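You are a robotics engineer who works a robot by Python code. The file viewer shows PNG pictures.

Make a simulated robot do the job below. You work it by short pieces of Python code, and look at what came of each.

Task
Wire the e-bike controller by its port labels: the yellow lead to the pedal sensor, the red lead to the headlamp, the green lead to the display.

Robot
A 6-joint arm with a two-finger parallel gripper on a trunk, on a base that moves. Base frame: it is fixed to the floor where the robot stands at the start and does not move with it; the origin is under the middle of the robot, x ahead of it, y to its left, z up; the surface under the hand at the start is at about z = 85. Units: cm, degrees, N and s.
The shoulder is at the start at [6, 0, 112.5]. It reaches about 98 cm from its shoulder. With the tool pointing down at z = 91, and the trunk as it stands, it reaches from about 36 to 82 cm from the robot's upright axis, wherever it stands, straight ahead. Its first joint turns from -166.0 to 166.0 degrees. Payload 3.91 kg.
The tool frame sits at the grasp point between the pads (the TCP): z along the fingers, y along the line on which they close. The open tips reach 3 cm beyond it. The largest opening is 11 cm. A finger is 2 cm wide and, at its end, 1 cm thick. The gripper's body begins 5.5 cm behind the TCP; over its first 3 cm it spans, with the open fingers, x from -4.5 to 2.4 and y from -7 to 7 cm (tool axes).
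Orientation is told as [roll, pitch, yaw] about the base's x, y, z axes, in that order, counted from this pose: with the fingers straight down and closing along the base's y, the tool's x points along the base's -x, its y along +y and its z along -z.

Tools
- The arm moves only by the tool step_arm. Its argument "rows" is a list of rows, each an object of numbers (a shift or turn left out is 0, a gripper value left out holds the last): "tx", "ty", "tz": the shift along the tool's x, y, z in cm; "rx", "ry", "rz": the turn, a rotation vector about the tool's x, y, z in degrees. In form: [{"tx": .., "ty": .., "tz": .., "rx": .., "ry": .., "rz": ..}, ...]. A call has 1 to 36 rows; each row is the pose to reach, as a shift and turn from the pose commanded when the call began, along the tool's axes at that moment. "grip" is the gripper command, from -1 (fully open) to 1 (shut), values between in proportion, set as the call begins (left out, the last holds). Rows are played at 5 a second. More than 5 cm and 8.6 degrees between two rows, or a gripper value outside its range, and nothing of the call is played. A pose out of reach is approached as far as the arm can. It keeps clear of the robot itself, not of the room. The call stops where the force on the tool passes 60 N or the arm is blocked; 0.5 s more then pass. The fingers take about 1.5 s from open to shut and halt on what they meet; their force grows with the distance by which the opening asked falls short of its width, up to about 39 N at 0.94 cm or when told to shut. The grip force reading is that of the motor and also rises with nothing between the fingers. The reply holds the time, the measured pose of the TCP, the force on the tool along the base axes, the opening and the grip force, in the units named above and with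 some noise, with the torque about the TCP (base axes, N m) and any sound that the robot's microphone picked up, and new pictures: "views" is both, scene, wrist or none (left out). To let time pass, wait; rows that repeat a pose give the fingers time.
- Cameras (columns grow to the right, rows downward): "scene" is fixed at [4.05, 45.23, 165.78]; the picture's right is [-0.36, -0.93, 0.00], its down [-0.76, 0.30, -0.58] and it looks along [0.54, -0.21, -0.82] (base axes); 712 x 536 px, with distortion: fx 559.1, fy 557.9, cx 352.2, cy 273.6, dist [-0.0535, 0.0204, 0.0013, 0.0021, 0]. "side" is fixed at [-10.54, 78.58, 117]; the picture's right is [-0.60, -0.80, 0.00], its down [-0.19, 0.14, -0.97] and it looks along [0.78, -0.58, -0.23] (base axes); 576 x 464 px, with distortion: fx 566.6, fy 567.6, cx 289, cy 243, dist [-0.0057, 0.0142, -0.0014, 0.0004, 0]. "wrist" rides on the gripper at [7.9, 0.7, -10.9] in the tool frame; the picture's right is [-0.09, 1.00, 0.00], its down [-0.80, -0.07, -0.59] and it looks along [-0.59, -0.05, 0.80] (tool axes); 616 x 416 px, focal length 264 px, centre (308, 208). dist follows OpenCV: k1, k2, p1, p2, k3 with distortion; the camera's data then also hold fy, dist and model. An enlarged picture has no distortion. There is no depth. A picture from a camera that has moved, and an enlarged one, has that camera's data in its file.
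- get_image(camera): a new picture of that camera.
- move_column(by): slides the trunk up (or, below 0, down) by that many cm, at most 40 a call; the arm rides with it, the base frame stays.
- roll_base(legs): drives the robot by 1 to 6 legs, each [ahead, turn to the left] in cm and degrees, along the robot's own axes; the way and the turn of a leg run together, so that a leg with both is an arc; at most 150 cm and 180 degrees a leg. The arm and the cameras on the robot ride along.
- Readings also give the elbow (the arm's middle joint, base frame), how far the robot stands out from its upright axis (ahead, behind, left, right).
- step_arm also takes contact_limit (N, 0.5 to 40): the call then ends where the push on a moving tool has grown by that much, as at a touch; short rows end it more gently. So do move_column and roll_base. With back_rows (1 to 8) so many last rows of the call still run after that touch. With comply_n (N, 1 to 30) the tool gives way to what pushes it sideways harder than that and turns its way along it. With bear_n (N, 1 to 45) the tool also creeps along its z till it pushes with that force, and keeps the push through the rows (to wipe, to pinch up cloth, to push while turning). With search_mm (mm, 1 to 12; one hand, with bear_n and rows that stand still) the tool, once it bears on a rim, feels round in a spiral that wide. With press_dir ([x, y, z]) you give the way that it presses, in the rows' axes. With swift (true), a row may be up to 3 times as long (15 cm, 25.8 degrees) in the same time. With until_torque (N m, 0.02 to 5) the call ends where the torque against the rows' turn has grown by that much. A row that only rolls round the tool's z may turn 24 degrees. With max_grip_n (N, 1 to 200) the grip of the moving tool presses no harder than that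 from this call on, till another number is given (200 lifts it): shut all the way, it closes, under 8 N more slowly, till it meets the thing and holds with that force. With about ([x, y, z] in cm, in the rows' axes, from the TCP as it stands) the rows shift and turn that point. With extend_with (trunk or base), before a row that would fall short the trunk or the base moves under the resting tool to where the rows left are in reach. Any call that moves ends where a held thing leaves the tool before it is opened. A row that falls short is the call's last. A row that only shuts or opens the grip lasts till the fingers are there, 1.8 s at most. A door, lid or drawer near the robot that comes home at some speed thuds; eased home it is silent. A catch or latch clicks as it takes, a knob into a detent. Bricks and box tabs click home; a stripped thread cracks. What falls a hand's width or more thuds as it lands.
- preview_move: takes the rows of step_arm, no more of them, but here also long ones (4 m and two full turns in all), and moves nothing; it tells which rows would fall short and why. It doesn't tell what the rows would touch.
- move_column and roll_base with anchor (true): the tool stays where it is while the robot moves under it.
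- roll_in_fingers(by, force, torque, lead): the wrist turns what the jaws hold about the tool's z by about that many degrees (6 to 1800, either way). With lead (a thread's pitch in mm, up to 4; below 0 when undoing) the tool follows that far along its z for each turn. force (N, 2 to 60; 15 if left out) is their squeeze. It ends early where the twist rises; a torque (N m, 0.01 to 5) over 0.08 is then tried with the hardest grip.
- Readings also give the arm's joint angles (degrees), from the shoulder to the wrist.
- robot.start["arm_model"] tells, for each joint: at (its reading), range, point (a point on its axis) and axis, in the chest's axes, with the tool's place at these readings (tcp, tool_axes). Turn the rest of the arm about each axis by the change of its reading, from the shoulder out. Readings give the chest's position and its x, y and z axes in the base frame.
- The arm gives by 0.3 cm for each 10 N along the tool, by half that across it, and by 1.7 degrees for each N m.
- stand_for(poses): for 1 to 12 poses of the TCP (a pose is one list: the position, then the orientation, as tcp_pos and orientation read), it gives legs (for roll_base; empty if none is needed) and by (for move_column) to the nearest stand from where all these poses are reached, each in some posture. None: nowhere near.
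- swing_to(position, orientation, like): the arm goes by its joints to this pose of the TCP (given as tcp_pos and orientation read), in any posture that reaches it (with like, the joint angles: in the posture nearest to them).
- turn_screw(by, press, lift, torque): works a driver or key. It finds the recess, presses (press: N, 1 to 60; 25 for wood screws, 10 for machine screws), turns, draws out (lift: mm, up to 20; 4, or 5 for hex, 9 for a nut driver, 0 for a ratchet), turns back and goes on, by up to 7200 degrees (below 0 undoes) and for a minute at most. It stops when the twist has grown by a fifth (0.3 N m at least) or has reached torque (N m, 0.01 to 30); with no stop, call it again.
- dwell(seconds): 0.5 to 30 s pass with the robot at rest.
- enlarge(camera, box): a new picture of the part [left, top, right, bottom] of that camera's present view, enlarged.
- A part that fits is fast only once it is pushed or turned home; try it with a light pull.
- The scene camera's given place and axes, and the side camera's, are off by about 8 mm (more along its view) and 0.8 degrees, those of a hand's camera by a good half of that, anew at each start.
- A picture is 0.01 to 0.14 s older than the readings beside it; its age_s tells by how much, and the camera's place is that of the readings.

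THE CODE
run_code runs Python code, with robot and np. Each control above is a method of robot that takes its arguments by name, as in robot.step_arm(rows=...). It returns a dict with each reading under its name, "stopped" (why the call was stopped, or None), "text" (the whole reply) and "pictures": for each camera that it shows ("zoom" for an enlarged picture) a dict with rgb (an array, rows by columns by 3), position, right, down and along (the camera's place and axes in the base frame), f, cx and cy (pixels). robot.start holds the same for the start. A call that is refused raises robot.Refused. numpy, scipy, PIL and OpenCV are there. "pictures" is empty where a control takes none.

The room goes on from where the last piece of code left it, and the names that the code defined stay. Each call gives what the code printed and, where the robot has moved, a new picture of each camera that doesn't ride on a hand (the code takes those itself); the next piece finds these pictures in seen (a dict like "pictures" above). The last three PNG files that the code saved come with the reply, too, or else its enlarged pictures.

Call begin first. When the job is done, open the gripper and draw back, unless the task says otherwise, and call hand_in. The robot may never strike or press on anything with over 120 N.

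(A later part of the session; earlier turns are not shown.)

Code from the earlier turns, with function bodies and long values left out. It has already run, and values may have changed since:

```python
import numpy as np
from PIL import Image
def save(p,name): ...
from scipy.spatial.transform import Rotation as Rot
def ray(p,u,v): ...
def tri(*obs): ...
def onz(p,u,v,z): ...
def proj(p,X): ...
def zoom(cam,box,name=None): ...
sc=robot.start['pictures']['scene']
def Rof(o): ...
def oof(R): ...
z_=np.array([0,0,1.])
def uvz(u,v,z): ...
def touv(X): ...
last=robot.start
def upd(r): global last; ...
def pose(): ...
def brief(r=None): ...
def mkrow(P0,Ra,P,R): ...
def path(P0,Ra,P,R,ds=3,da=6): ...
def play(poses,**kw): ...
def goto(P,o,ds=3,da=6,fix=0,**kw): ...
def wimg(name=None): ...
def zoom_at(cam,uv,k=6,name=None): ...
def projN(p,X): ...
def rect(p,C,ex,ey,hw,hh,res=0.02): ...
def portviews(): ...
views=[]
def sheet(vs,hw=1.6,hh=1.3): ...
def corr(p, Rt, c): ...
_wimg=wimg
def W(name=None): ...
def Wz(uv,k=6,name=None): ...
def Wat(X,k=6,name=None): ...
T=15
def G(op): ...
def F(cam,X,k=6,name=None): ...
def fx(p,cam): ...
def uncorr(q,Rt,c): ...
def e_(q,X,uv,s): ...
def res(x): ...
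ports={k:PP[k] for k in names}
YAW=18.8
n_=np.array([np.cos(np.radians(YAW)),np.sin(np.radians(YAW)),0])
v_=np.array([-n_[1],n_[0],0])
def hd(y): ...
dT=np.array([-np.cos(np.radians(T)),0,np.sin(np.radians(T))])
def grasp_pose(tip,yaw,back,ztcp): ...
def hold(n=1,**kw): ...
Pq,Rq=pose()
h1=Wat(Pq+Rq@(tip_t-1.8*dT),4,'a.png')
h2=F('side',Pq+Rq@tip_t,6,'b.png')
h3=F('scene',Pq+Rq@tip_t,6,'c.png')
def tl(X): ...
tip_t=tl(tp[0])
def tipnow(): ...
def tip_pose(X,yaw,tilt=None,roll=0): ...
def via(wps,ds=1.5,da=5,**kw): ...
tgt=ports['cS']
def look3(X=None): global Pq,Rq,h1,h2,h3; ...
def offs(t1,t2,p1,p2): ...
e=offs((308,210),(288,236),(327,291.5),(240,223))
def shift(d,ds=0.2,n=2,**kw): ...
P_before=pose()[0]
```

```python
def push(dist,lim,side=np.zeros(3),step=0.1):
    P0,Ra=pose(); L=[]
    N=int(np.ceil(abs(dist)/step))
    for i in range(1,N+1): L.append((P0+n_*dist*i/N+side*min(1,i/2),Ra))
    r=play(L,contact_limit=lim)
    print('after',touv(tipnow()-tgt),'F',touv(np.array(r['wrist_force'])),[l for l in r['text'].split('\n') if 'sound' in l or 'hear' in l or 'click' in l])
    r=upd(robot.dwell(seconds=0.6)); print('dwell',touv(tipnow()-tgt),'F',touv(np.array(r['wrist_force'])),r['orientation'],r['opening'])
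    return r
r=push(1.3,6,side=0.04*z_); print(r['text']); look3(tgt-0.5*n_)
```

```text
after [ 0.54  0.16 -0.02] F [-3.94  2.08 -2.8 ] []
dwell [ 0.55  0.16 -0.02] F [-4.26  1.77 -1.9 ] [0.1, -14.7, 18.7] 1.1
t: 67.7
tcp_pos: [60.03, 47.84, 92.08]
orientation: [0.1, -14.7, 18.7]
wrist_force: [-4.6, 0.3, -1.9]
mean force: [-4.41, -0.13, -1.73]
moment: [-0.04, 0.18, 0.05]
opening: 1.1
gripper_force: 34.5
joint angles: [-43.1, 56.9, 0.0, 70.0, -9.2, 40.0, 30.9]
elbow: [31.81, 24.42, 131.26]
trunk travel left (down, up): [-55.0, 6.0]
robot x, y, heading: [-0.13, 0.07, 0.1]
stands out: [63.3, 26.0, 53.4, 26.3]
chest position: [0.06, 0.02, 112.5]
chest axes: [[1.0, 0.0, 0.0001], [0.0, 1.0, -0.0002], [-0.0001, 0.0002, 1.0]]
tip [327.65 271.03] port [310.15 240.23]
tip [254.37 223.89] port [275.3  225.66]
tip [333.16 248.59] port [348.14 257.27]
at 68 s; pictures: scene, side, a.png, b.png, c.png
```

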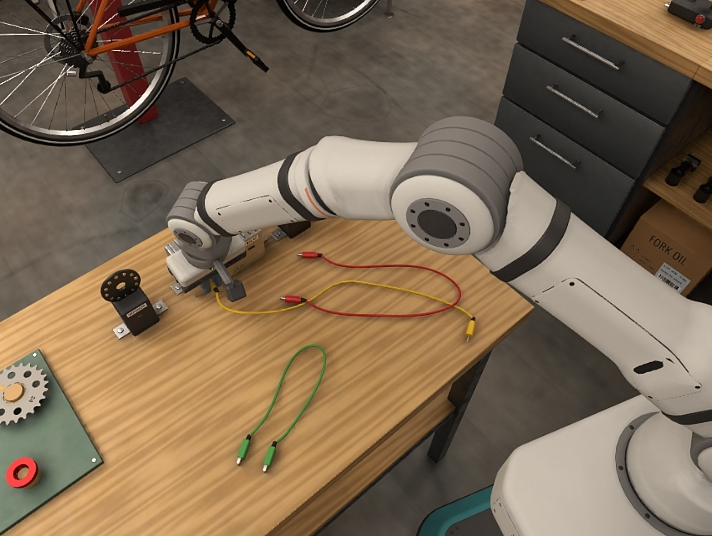

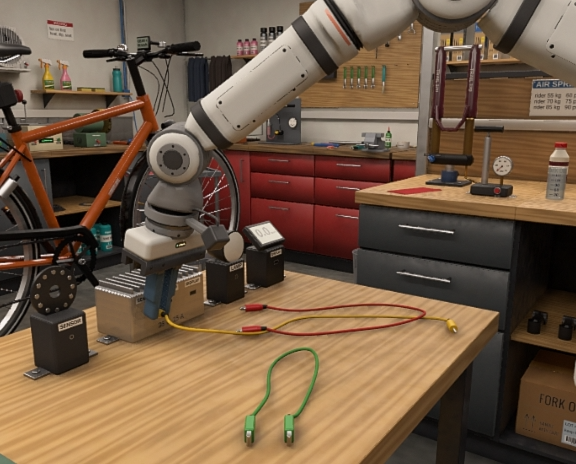

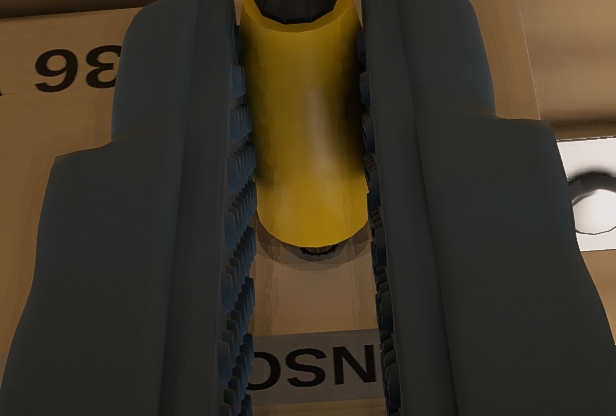

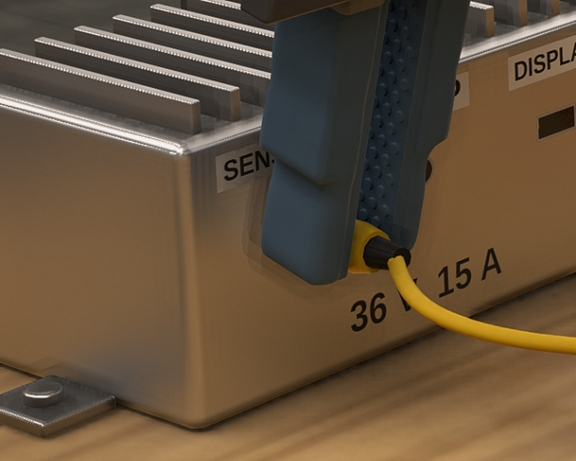

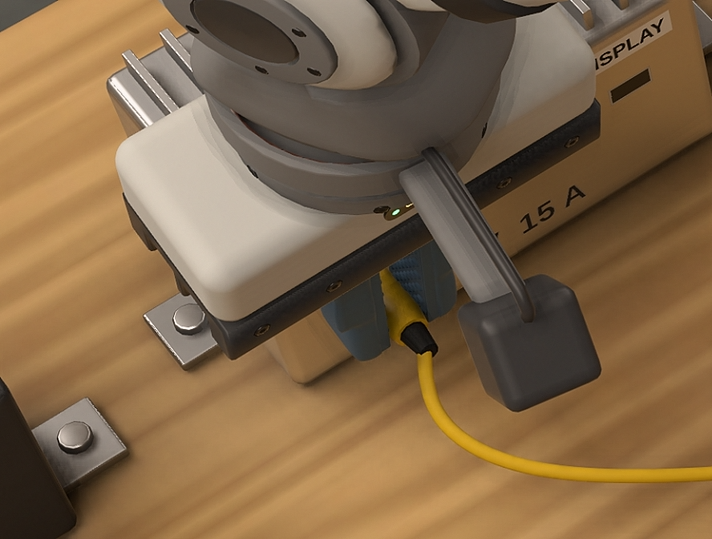

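```python
def status(r=None):
    r=r or last
    Fm=np.array(r.get('mean force',r['wrist_force']))
    ex=[l for l in r['text'].split('\n') if l.split(':')[0] not in ('t','tcp_pos','orientation','wrist_force','mean force','moment','opening','gripper_force','joint angles','elbow','trunk travel left (down, up)','robot x, y, heading','stands out','chest position','chest axes',"joints allow a turn about the tool's z of")]
    print('tip',touv(tipnow()-tgt),'F',touv(Fm),r['orientation'],r['opening'],ex)
    return touv(Fm)
def creep(dist,lim=12,side=np.zeros(3),step=0.1):
    P0,Ra=pose(); N=int(np.ceil(abs(dist)/step-1e-6))
    r=play([(P0+(n_*dist+side)*i/N,Ra) for i in range(1,N+1)],contact_limit=lim)
    ex=[l for l in r['text'].split('\n') if l.split(':')[0] not in ('t','tcp_pos','orientation','wrist_force','mean force','moment','opening','gripper_force','joint angles','elbow','trunk travel left (down, up)','robot x, y, heading','stands out','chest position','chest axes',"joints allow a turn about the tool's z of")]
    if ex: print(ex)
    return status(upd(robot.dwell(seconds=0.8)))
for i in range(6):
    f=creep(0.25)
    if f[0]<-14: break
look3(tgt-0.5*n_)
```

```text
tip [0.76 0.07 0.02] F [-7.55  1.28 -1.09] [0.1, -14.6, 18.7] 1.1 []
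tip [0.87 0.07 0.06] F [-11.65   0.7   -0.66] [0.0, -14.4, 18.6] 1.1 []
tip [ 1.24  0.07 -0.02] F [-9.49  2.38 -2.5 ] [0.0, -14.3, 18.8] 1.1 []
['heard: snap']
tip [ 1.14  0.08 -0.  ] F [-10.34   2.65  -1.02] [0.0, -14.4, 18.8] 1.1 []
tip [1.17 0.09 0.  ] F [-16.45   0.5   -1.32] [0.0, -14.1, 18.6] 1.1 []
tip [327.4  315.92] port [312.03 242.88]
tip [239.18 217.09] port [275.3  225.66]
tip [323.82 233.3 ] port [348.14 257.27]
at 76 s; pictures: scene, side, a.png, b.png, c.png
```

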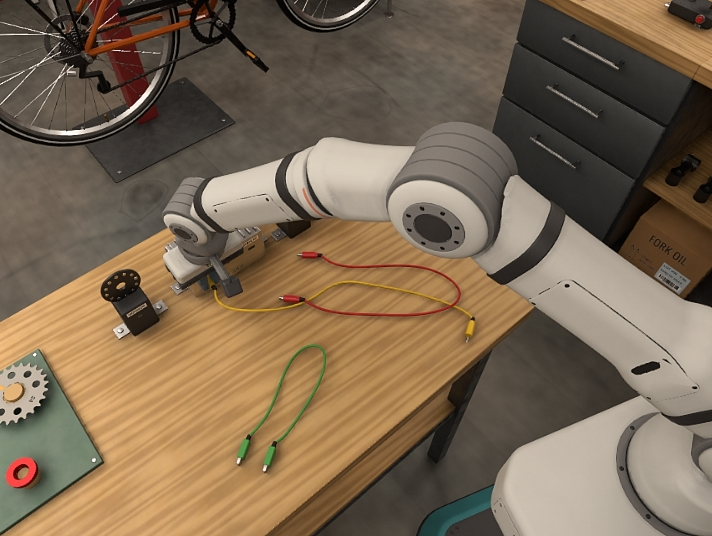

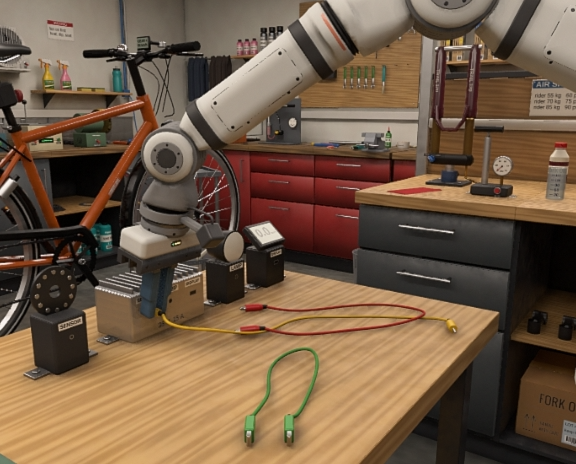

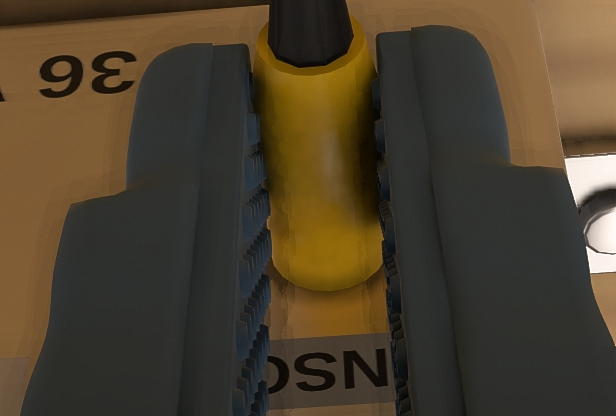

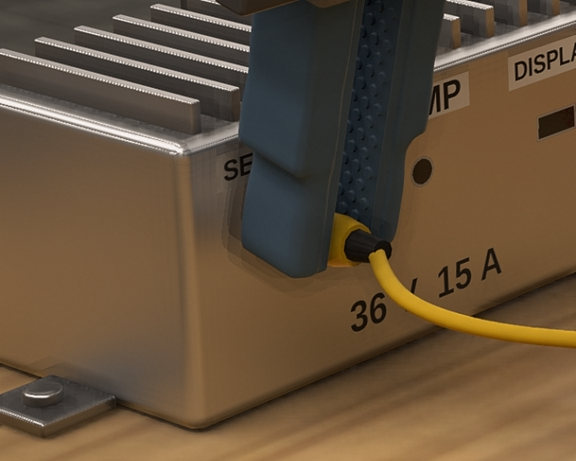

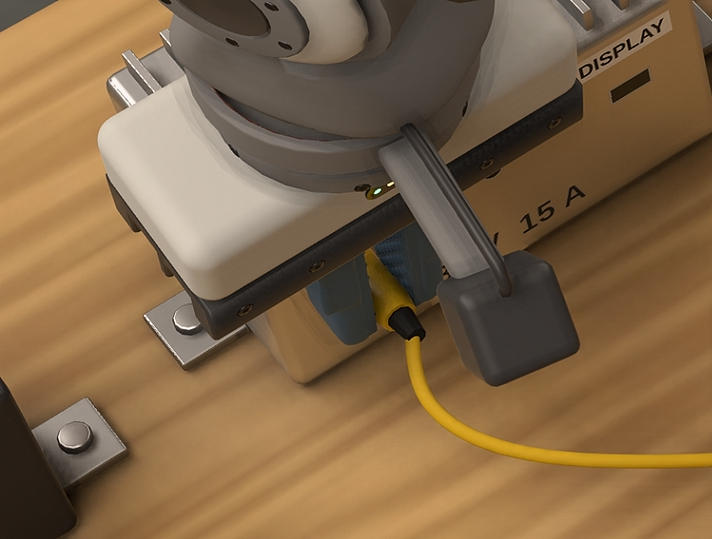

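```python
def unload(goal=0.0):
    f=touv(np.array(last.get('mean force',last['wrist_force'])))
    for i in range(8):
        if f[0]>goal-1.2: break
        f=creep(-float(np.clip((goal-f[0])/40,0.06,0.3)),lim=20)
    return f
unload(0); unload(3)
```

```text
tip [ 1.17  0.07 -0.01] F [-8.88  1.33 -2.84] [0.0, -14.3, 18.7] 1.1 []
tip [1.18 0.08 0.01] F [-6.21  1.73 -2.72] [0.1, -14.7, 18.7] 1.1 []
tip [1.19 0.08 0.02] F [-2.87  2.11 -3.27] [0.1, -14.9, 18.8] 1.1 []
tip [1.18 0.09 0.01] F [ 0.53  2.73 -1.94] [0.2, -15.1, 18.7] 1.1 []
tip [1.17 0.08 0.01] F [ 0.63  2.56 -1.71] [0.2, -15.1, 18.7] 1.1 []
tip [1.18 0.09 0.01] F [ 3.91  3.15 -2.44] [0.3, -15.2, 18.8] 1.1 []
at 85 s; pictures: scene, side
```

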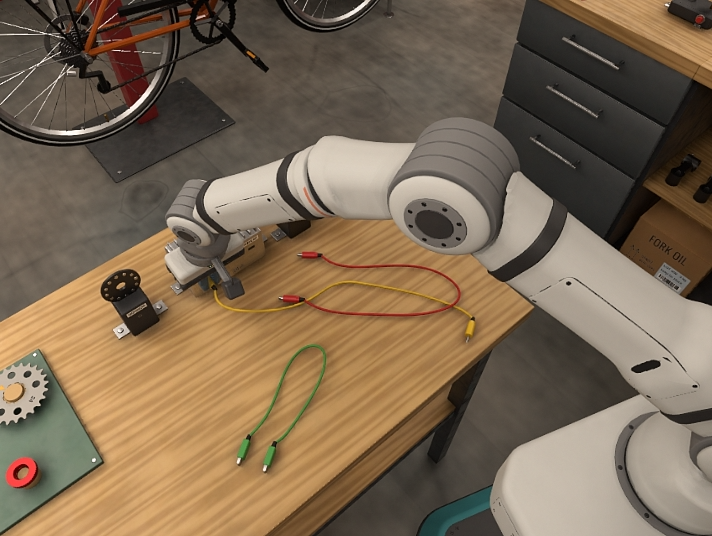

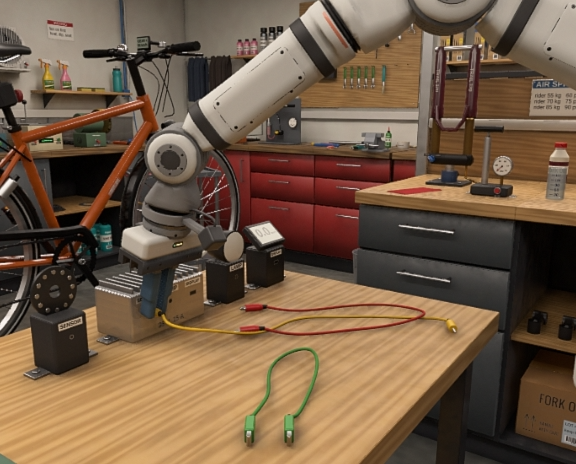

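```python
creep(0.3); unload(-1)
def release(op=3.0):
    hold(5,grip=G(op)); P0,Ra=pose()
    via([(P0-1.0*Ra[:,2]-0.3*n_,Ra),(P0-5*Ra[:,2]-1*n_,Ra)],ds=0.7); brief()
release()
via([(uvz(58,10,101),Rof([0,-T,70])),(uvz(52,-8,99),Rof([0,-T,135]))],ds=3,da=7); upd(robot.dwell(seconds=0.5)); brief()
F('side',tgt,6,'a.png'); W('b.png')
yb=onz(fx(sc,'scene'),471,328,85.57); print(yb,touv(yb))
h3=F('scene',yb,6,'c.png')
```

```text
tip [1.17 0.08 0.01] F [-3.54  0.84 -2.67] [0.1, -14.7, 18.6] 1.1 []
tip [1.17 0.07 0.01] F [-2.15  2.25 -3.42] [0.0, -14.8, 18.7] 1.1 []
t 91.6 pos [58.66, 47.25, 97.06] ori [-0.1, -15.1, 18.7] F [0.2, -0.8, -0.9] open 2.95 gf 0.1 stop None j [-43.7, 50.8, 0.0, 74.0, -9.7, 41.9, 31.4]
t 96.1 pos [51.67, 9.22, 98.75] ori [0.0, -15.1, 135.0] F [0.4, 0.4, 0.0] open 2.95 gf 0.0 stop None j [-6.2, 30.6, 0.0, 110.5, 15.6, 49.5, -140.1]
[39.27  9.81 85.57] [40.34 -3.36 85.57]
at 96 s; pictures: scene, side, a.png, b.png, c.png
```

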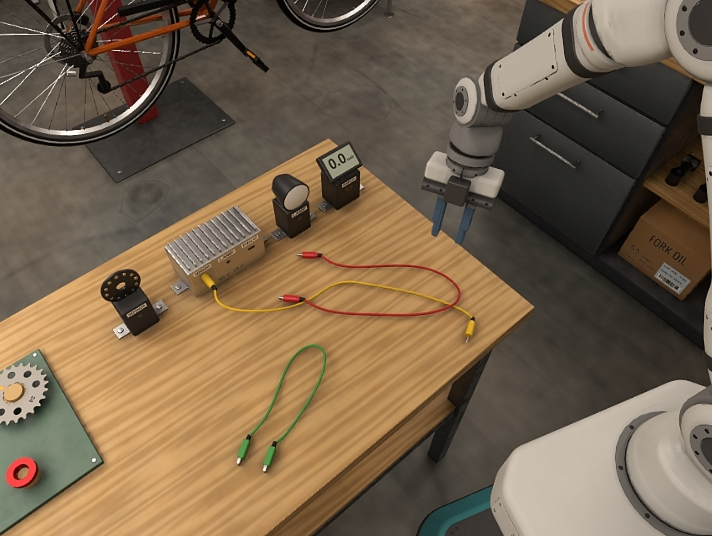

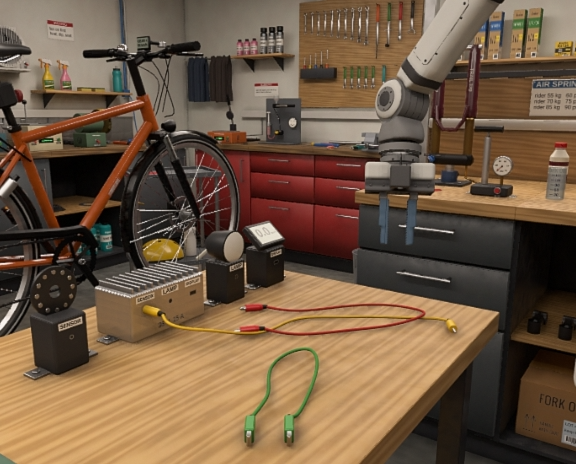

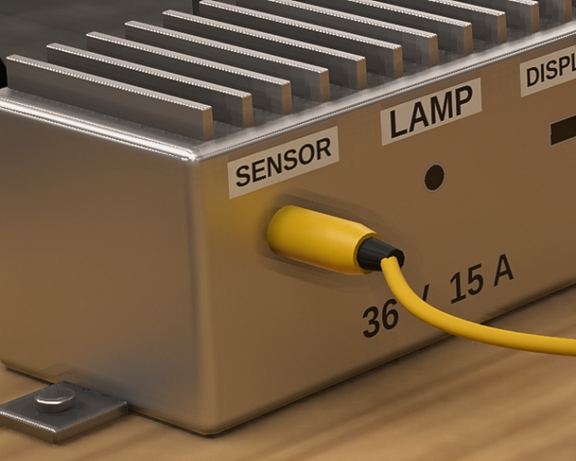

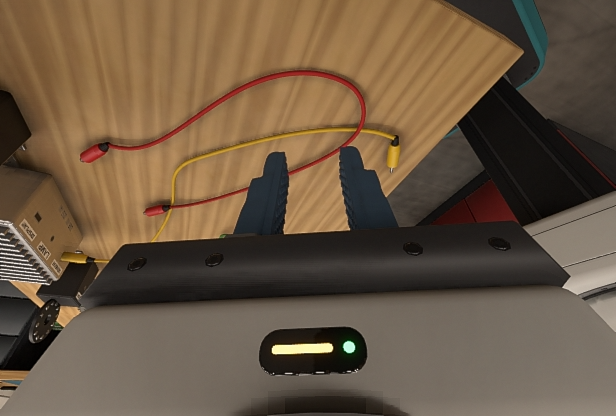

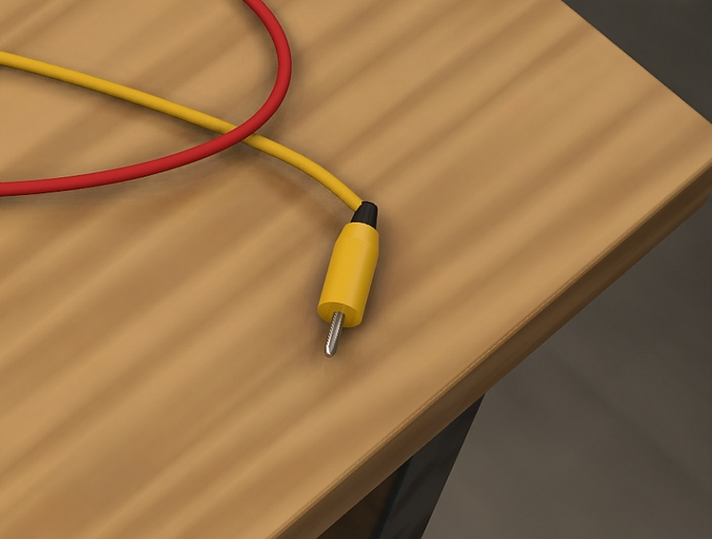

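```python
tipb=onz(h3,329.5,356,85.57); bkb=onz(h3,368,206,85.57); d=tipb-bkb; yawb=np.degrees(np.arctan2(d[1],d[0])); print(tipb,bkb,np.linalg.norm(d),yawb)
Pg,Rg=grasp_pose(tipb,yawb,2.8,88.2)
P0,Ra=pose(); print(robot.preview_move(rows=[mkrow(P0,Ra,Pg,Rg)])['text'])
goto(Pg+5*z_,Rg); goto(Pg+2.5*z_,Rg,ds=0.7); upd(robot.dwell(seconds=0.5)); brief()
h1=Wat(tipb-2.5*hd(yawb),4,'a.png'); print(projN(h1,tipb),projN(h1,bkb))
```

```text
[37.08 11.78 85.57] [40.93  8.47 85.57] 5.079579663951929 139.4438834048251
every row is in reach
t 99.3 pos [39.63, 9.53, 90.45] ori [-0.2, -15.0, 139.8] F [0.3, 0.0, -0.4] open 2.95 gf 0.1 stop None j [-9.2, 31.3, 0.0, 132.2, 24.7, 28.5, -153.6]
[314.6 320.3] [295.68  63.35]
at 99 s; pictures: scene, side, a.png
```

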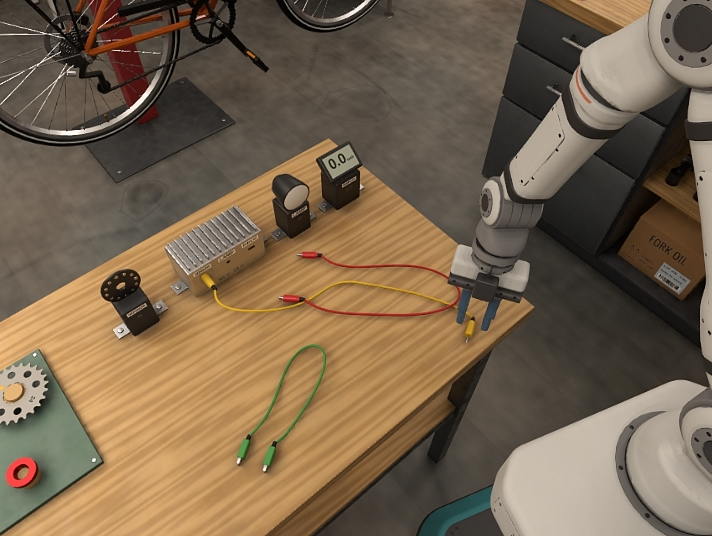

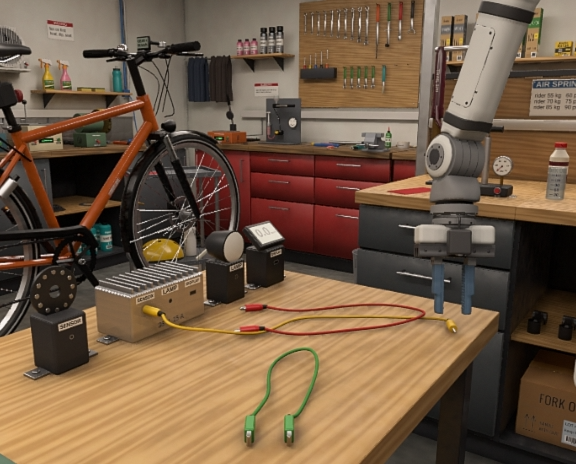

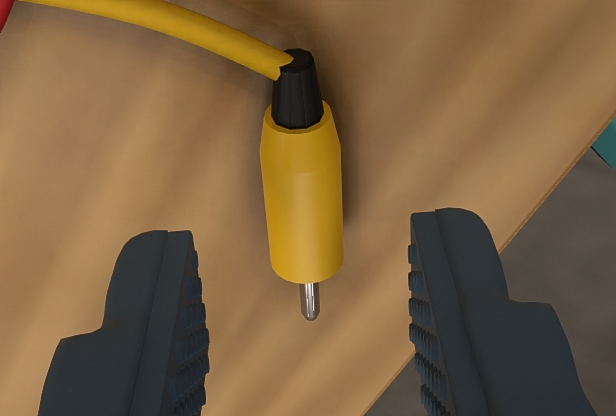

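```python
tipb=onz(h1,310.5,318,85.57); bkb=onz(h1,295,60,85.57); d=tipb-bkb; yawb=np.degrees(np.arctan2(d[1],d[0])); print(tipb,yawb)
def grab(tip,yaw,back=2.8,fN=35):
    Pg,Rg=grasp_pose(tip,yaw,back,88.2)
    goto(Pg+0.6*z_,Rg,ds=0.4,contact_limit=4)
    if last['stopped']: return False
    print('pre',pose()[0]-Pg,last['orientation'])
    P0,Ra=pose()
    play(path(P0,Ra,Pg-0.25*z_,Ra,ds=0.08),contact_limit=2.5); print('down',pose()[0]-Pg,last['orientation'])
    if pose()[0][2]>88.36: print('too high'); return False
    hold(8,grip=1,max_grip_n=fN); brief()
    return True
def inhand(tip0,back=1.8):
    global h1,h2,h3,Pq,Rq
    upd(robot.dwell(seconds=0.5)); brief(); Pq,Rq=pose(); X=Pq+Rq@tip0
    h1=Wat(Pq+Rq@(tip0-back*dT),4,'a.png'); h2=F('side',X,6,'b.png'); h3=F('scene',X,6,'c.png')
    for h in (h1,h2,h3): print(projN(h,X),projN(h,X-5.05*(Rq@dT)))
if grab(tipb,yawb):
    P0,Ra=pose(); goto(P0+1.2*z_+1.5*hd(120),Ra,ds=0.5); inhand(tip_t)
```

```text
[37.17 11.79 85.57] 138.71941400955254
pre [0.07 0.12 0.7 ] [0.4, -15.0, 138.6]
STOPPED stopped in row 12: the force on the tool changed by as much as was asked; the commanded pose now lies on the row's line, as far along as the tool got
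down [0.05 0.08 0.05] [0.3, -14.9, 138.6]
t 106.0 pos [39.71, 9.43, 88.17] ori [0.3, -14.9, 138.7] F [-0.5, -0.2, 0.9] open 1.11 gf 31.0 stop None j [-9.1, 35.0, 0.0, 131.7, 26.8, 25.7, -155.0]
t 107.7 pos [39.08, 10.71, 89.38] ori [0.3, -14.9, 138.7] F [-0.9, 0.1, -0.2] open 1.11 gf 30.6 stop None j [-11.3, 32.7, 0.0, 132.6, 26.7, 26.6, -152.6]
[314.09 281.14] [292.29  31.92]
[285.51 228.24] [244.66 154.33]
[353.24 268.34] [394.89 116.87]
at 108 s; pictures: scene, side, a.png, b.png, c.png
```

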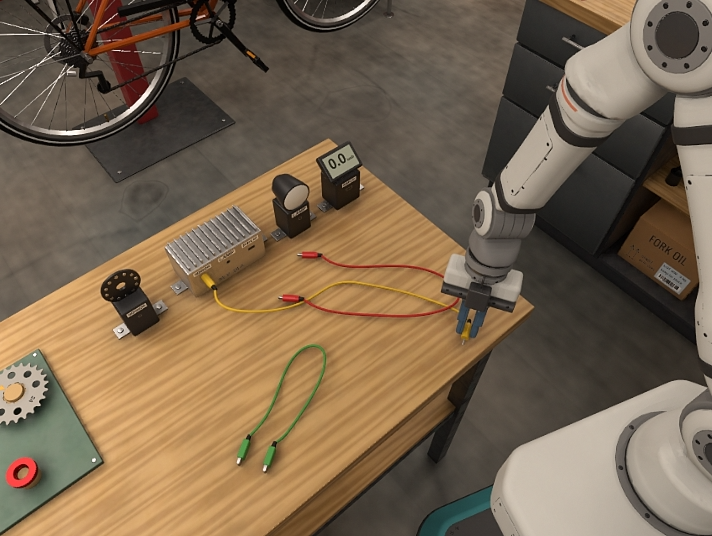

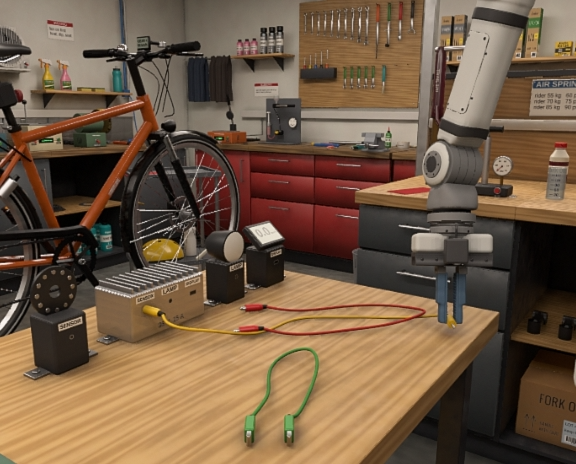

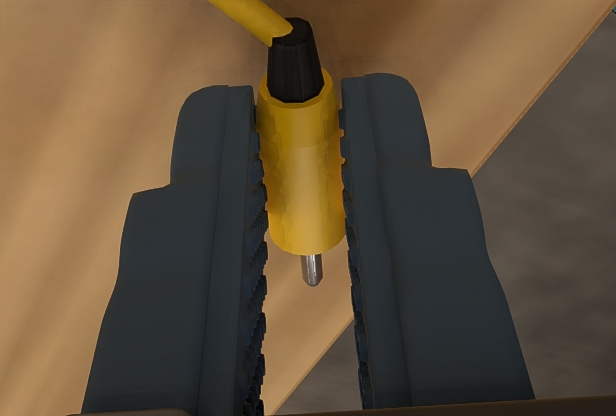

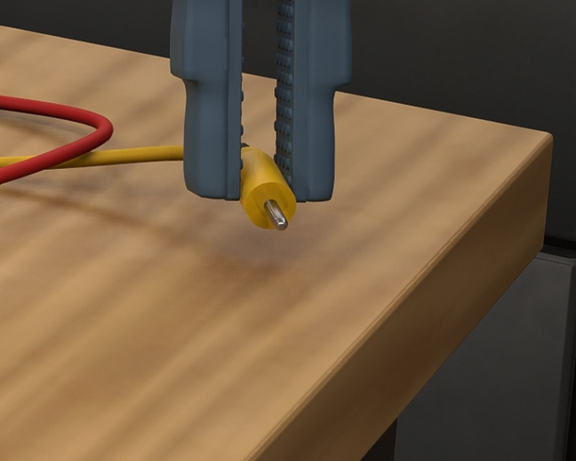

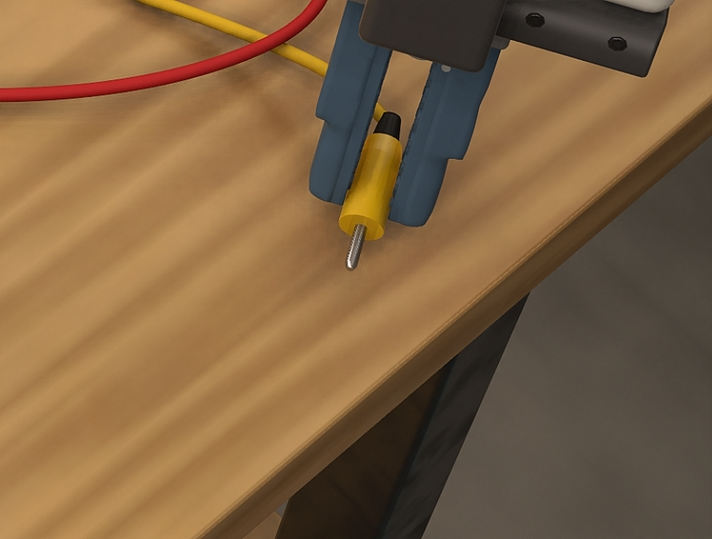

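```python
def tl(X): return Rq.T@(X-Pq)
def meas(t1,t2,t3,b1,b3):
    tp=tri(*[(h,*t) for h,t in ((h1,t1),(h2,t2),(h3,t3)) if t]); bk=tri((h1,*b1),(h3,*b3)); d=tp[0]-bk[0]
    print('tip',tl(tp[0]),tp[1],'back',tl(bk[0]),bk[1],'len',np.linalg.norm(d),'dir',Rq.T@d/np.linalg.norm(d),'nom',dT)
    return tl(tp[0])
tip_t=meas((312,284),(281.5,225),(350.5,267),(291,30),(392,116))
print(touv(pose()[0]))
via([(uvz(42,6,90.5),Rof([0,-T,125])),(uvz(43,16,93),Rof([0,-T,110])),(uvz(46,26,96),Rof([0,-T,95]))],ds=1.2); brief()
```

```text
tip [-2.71 -0.05  3.42] [0.04 0.03 0.02] back [ 2.2  -0.02  2.19] [0.03 0.03] len 5.068896872507713 dir [-0.97 -0.    0.24] nom [-0.97  0.    0.26]
[40.45 -2.46 89.38]
t 113.5 pos [35.16, 39.52, 96.06] ori [0.3, -15.2, 94.6] F [0.9, 0.1, -0.1] open 1.11 gf 30.5 stop None j [-49.1, 29.4, 0.0, 119.4, 29.0, 23.3, -71.6]
at 113 s; pictures: scene, side
```

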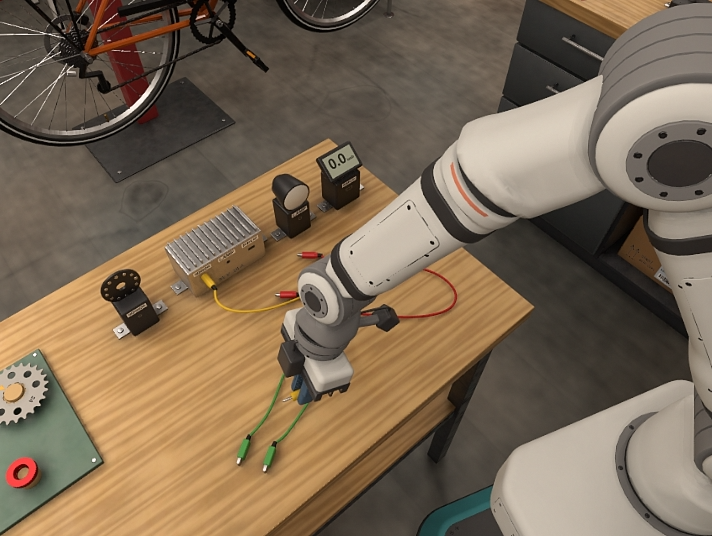

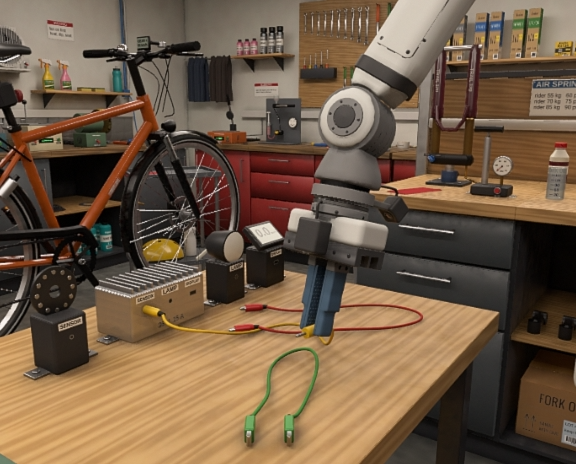

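```python
via([(uvz(49,35,97),Rof([0,-T,85])),(uvz(53,45,97),Rof([0,-T,70]))],ds=1.2); upd(robot.dwell(seconds=0.5)); brief()
zoom('side',[130,270,400,420],'a.png'); W('b.png');
```

```text
t 117.9 pos [35.79, 59.69, 97.06] ori [-0.1, -15.1, 70.1] F [0.0, 0.2, -0.4] open 1.11 gf 31.0 stop None j [-62.9, 44.9, 0.0, 85.9, 3.1, 34.3, -9.4]
at 118 s; pictures: scene, side, a.png, b.png
```

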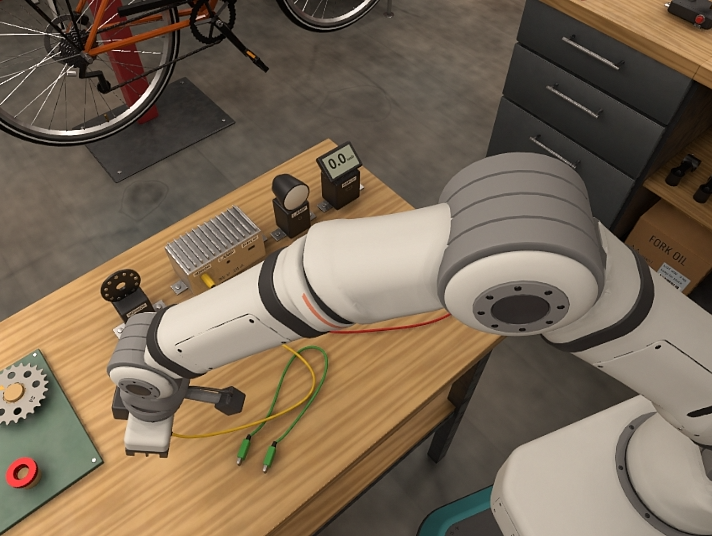

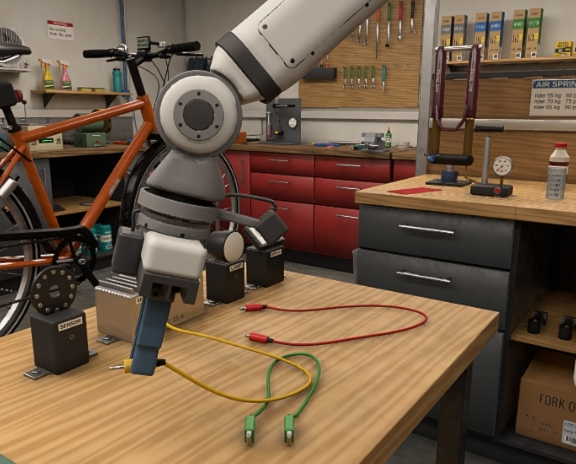

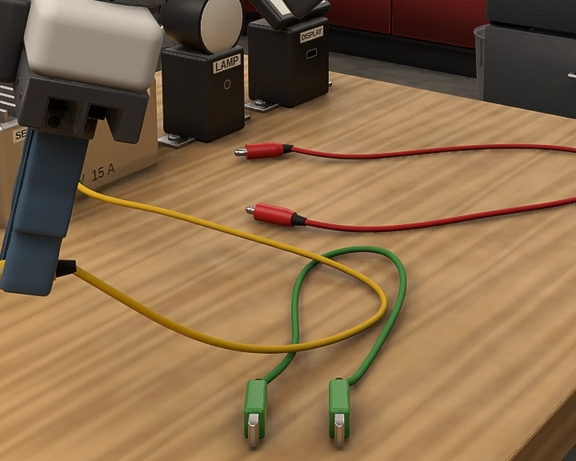

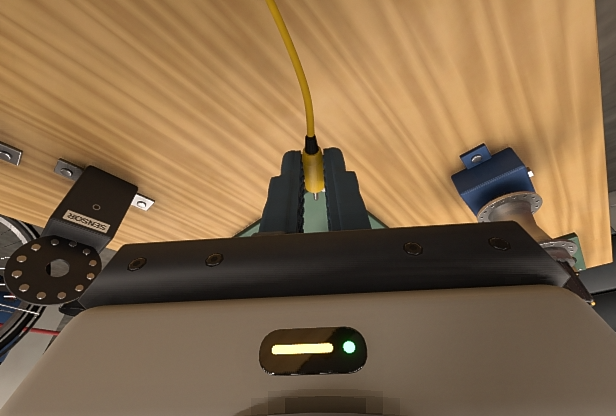

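```python
tgt=ports['S']
via([(uvz(63,52,99),Rof([0,-T,50])),(uvz(66,45,97),Rof([0,-T,30])),tip_pose(tgt-4*n_,YAW)],ds=1.2)
via([tip_pose(tgt-1.5*n_,YAW)],ds=0.5); upd(robot.dwell(seconds=0.6)); brief(); print(touv(tipnow()-tgt))
look3()
```

```text
t 125.6 pos [54.15, 58.89, 92.1] ori [-0.2, -15.0, 19.0] F [-0.8, 0.4, -0.6] open 1.11 gf 30.6 stop None j [-53.0, 63.6, 0.0, 56.0, -11.4, 48.3, 40.7]
[-1.45  0.27  0.09]
tip [308.52 208.77] port [292.13 281.49]
tip [286.31 230.58] port [255.27 214.96]
tip [359.54 268.1 ] port [344.45 229.69]
at 126 s; pictures: scene, side, a.png, b.png, c.png
```

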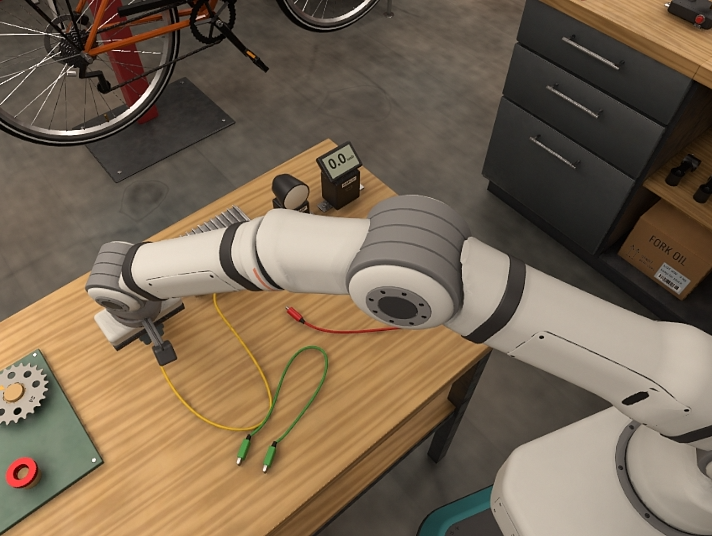

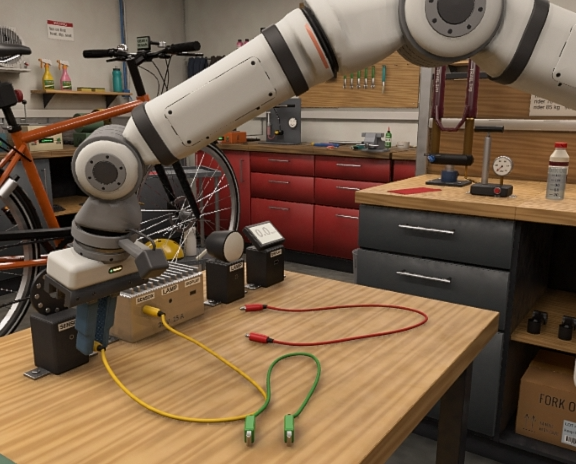

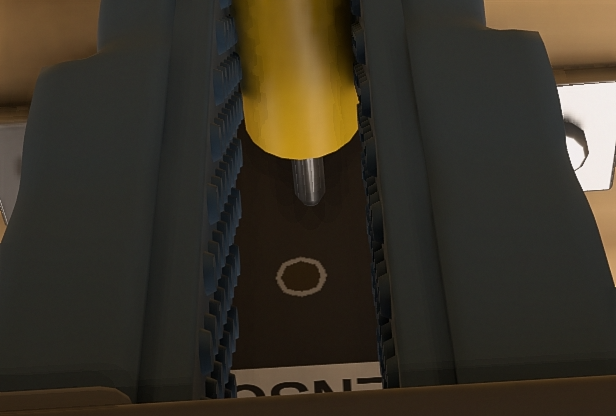

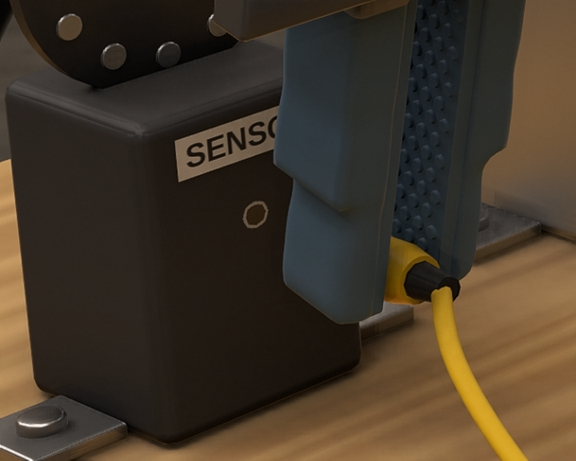

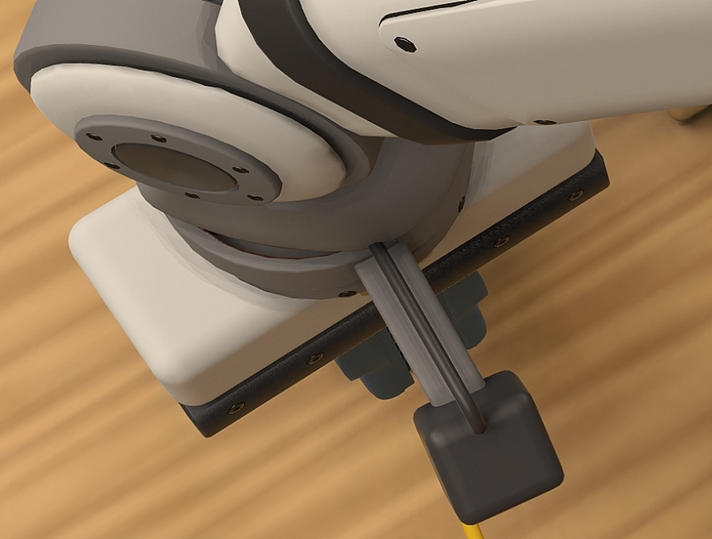

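```python
def onu(p,u,v,U):
    o,d=ray(p,u,v); return o+d*(U-o@n_)/(d@n_)
def woffs(t,p):
    A=onu(h1,*t,tipnow()@n_); B=onu(h1,*p,tgt@n_); e=A-B; print('tip-port',touv(e),'by reading',touv(tipnow()-tgt)); return e
e=woffs((311,203),(301.5,277))
P_before=pose()[0]
shift(-e-0.45*n_,n=1); upd(robot.dwell(seconds=0.6)); print(touv(pose()[0]-P_before),last['orientation'])
def look1(X=None):
    global h1,Pq,Rq
    Pq,Rq=pose(); X=tipnow() if X is None else X
    h1=Wat(X,6); im=h1['rgb'].astype(float); im=255*(im/255)**0.65; Image.fromarray(im.astype(np.uint8)).save('a.png')
    print('tip',projN(h1,tipnow()),'port',projN(h1,tgt),touv(tipnow()-tgt))
look1()
```

```text
tip-port [-1.45  0.19  0.07] by reading [-1.45  0.27  0.09]
[ 1.06 -0.36 -0.24] [-0.2, -15.0, 19.0]
tip [308.34 209.06] port [318.71 241.02] [-0.39 -0.09 -0.15]
at 128 s; pictures: scene, side, a.png
```

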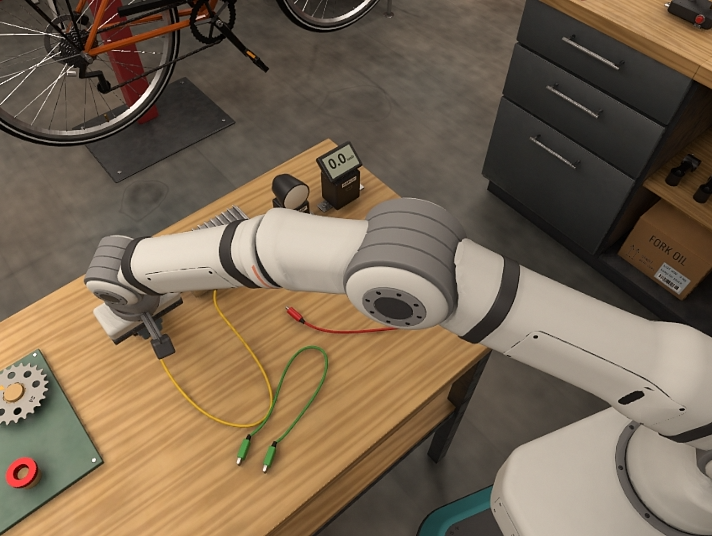

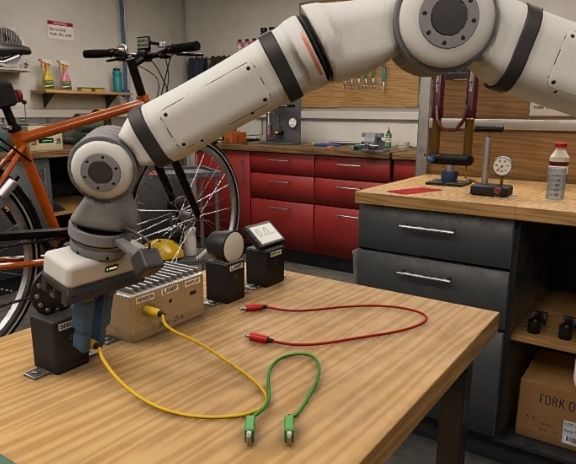

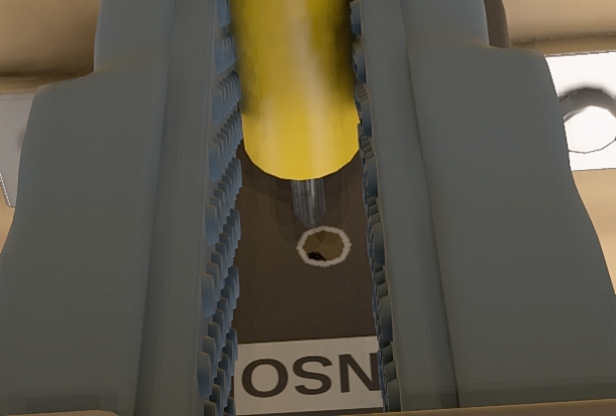

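```python
L=[]
for (P,R),pv in views:
    p=list(pv.values())[0]; A=np.stack([p['right'],p['down'],p['along']],1)
    L.append(np.r_[R.T@(p['position']-P),Rot.from_matrix(R.T@A).as_rotvec(degrees=True)]); print(L[-1])
p=_wimg(); P,R=pose(); A=np.stack([p['right'],p['down'],p['along']],1); print('now',R.T@(p['position']-P),Rot.from_matrix(R.T@A).as_rotvec(degrees=True))
am=robot.start['arm_model']
def fk(j):
    Tm=np.eye(4)
    for a,p_,q0,q in zip(am['axis'],am['point'],am['at'],j):
        if np.linalg.norm(a)<0.5: continue
        Rr=Rot.from_rotvec(np.array(a)/np.linalg.norm(a)*np.radians(q-q0)).as_matrix(); M=np.eye(4); M[:3,:3]=Rr; M[:3,3]=np.array(p_)-Rr@np.array(p_); Tm=Tm@M
    return Tm[:3,:3]@np.array(am['tcp'])+Tm[:3,3]+np.array(last['chest position'])
print(fk(last['joint angles']),P)
print({a:b for a,b in h1.items() if a!='rgb'})
```

```text
[  8.03   0.67 -10.73 -27.61 -30.2   91.44]
[  7.89   0.58 -11.01 -27.4  -30.23  91.6 ]
[  7.83   0.61 -10.86 -27.38 -30.27  91.62]
[  7.78   0.61 -10.66 -27.36 -30.3   91.58]
[  7.8    0.6  -10.86 -27.6  -30.18  91.57]
[  7.94   0.39 -11.02 -27.64 -30.15  91.43]
[  7.86   0.46 -10.81 -27.68 -30.18  91.57]
[  7.97   0.53 -10.8  -27.59 -30.18  91.52]
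[  7.93   0.56 -10.9  -27.61 -30.01  91.44]
now [  7.82   0.59 -10.92] [-27.69 -30.22  91.58]
[55.17 58.98 91.93] [55.27 58.89 91.86]
{'position': array([ 45.82,  56.  , 100.66]), 'right': array([-0.25,  0.97,  0.02]), 'down': array([0.6 , 0.14, 0.79]), 'along': array([ 0.76,  0.2 , -0.62]), 'f': 1592.5, 'cx': 259.8, 'cy': 271.3, 'age_s': 0.115}
at 128 s; pictures: none, as the robot has not moved
```

```python
Lm=np.mean(L,0); ct=Lm[:3]; Rc=Rot.from_rotvec(Lm[3:],degrees=True).as_matrix(); print(ct)
def cpose():
    p=_wimg(); A=np.stack([p['right'],p['down'],p['along']],1); U,_,Vt=np.linalg.svd(A); R=U@Vt@Rc.T
    return p['position']-R@ct,R
def ctip(): P,R=cpose(); return P+R@tip_t
def woffs(t,p):
    c=ctip(); A=onu(h1,*t,c@n_); B=onu(h1,*p,tgt@n_); e=A-B; print('tip-port',touv(e),'by camera place',touv(c-tgt),'by reading',touv(tipnow()-tgt)); return e
def look1(X=None):
    global h1,Pq,Rq
    Pq,Rq=cpose(); c=Pq+Rq@tip_t; X=c if X is None else X
    h1=Wat(X,6); im=h1['rgb'].astype(float); im=255*(im/255)**0.65; Image.fromarray(im.astype(np.uint8)).save('a.png')
    print('tip',projN(h1,c),'port',projN(h1,tgt),touv(c-tgt))
e=woffs((311.5,223),(324,246))
shift(-(e-n_*(e@n_)),n=1); upd(robot.dwell(seconds=0.6)); look1()
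```

```text
[  7.89   0.56 -10.85]
tip-port [-0.31 -0.12 -0.08] by camera place [-0.31 -0.05 -0.04] by reading [-0.39 -0.09 -0.15]
tip [309.96 208.53] port [301.08 234.14] [-0.36  0.12 -0.07]
at 129 s; pictures: scene, side, a.png
```

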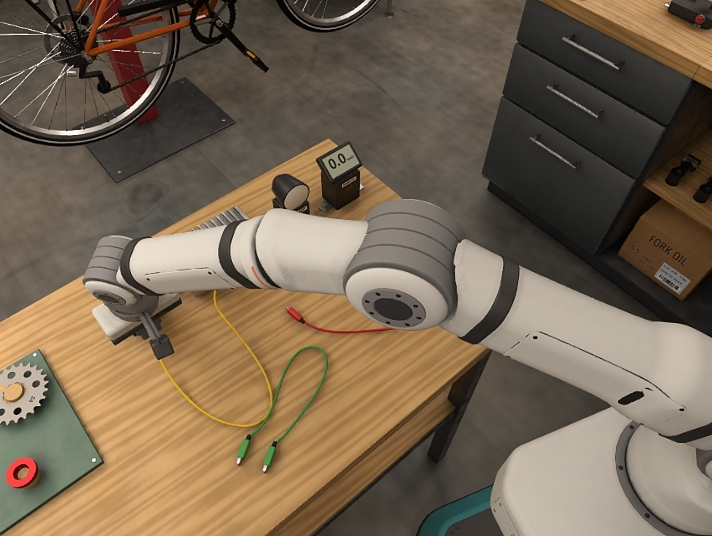

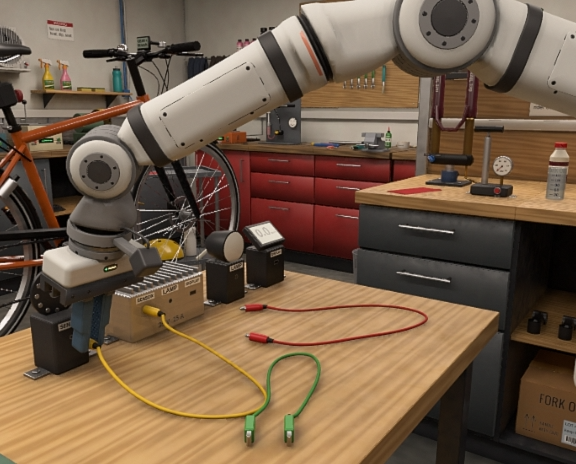

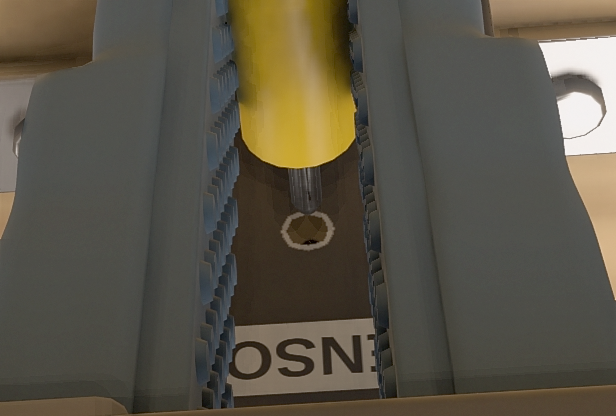

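```python
e=woffs((308,211),(307.5,231))
KEYS=('t','tcp_pos','orientation','wrist_force','mean force','moment','opening','gripper_force','joint angles','elbow','trunk travel left (down, up)','robot x, y, heading','stands out','chest position','chest axes',"joints allow a turn about the tool's z of")
def extra(r): return [l for l in r['text'].split('\n') if l.split(':')[0] not in KEYS]
heard=[]
def creep(dist,lim=12,side=np.zeros(3),step=0.1):
    P0,Ra=pose(); N=int(np.ceil(abs(dist)/step-1e-6))
    r=play([(P0+(n_*dist+side)*i/N,Ra) for i in range(1,N+1)],contact_limit=lim); ex=extra(r)
    r=upd(robot.dwell(seconds=0.8)); ex+=extra(r); heard.extend(ex)
    f=touv(np.array(r.get('mean force',r['wrist_force'])))
    print('tip',touv(ctip()-tgt),'F',f,r['orientation'],r['opening'],ex); return f
def insert(first=0.7,fmax=15,nmax=10):
    heard.clear()
    f=creep(first,lim=5)
    if (ctip()-tgt)@n_<0.12 and f[0]<-3: print('on the rim'); return False
    for i in range(nmax):
        f=creep(0.25)
        if f[0]<-fmax: break
    return any('snap' in h or 'click' in h for h in heard)
print(insert()); look1(tgt-0.8*n_)
```

```text
tip-port [-0.36  0.02  0.01] by camera place [-0.36  0.12 -0.07] by reading [-0.36  0.12  0.05]
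tip [ 0.34  0.1  -0.04] F [-1.5  -1.17 -0.21] [0.0, -14.9, 18.9] 1.11 []
tip [0.49 0.22 0.04] F [-3.6  -1.57  1.54] [-0.1, -14.9, 18.9] 1.11 []
tip [ 0.69 -0.01 -0.09] F [-4.45 -1.36  1.15] [-0.1, -14.8, 18.8] 1.11 []
tip [0.9  0.08 0.02] F [-7.32 -1.91 -0.09] [-0.3, -14.6, 18.8] 1.11 []
tip [0.94 0.2  0.  ] F [-10.14  -2.38   0.74] [-0.4, -14.3, 18.8] 1.11 []
tip [ 1.2   0.13 -0.08] F [-8.8  -2.91 -0.11] [-0.3, -14.4, 18.8] 1.11 ['heard: snap']
tip [1.48 0.2  0.07] F [-9.1  -2.17 -0.09] [-0.3, -14.4, 18.8] 1.11 []
tip [1.37 0.21 0.02] F [-18.79  -4.36   2.03] [-0.3, -14.1, 18.8] 1.11 []
True
tip [339.65 348.23] port [312.37 262.83] [1.37 0.21 0.02]
at 144 s; pictures: scene, side, a.png
```

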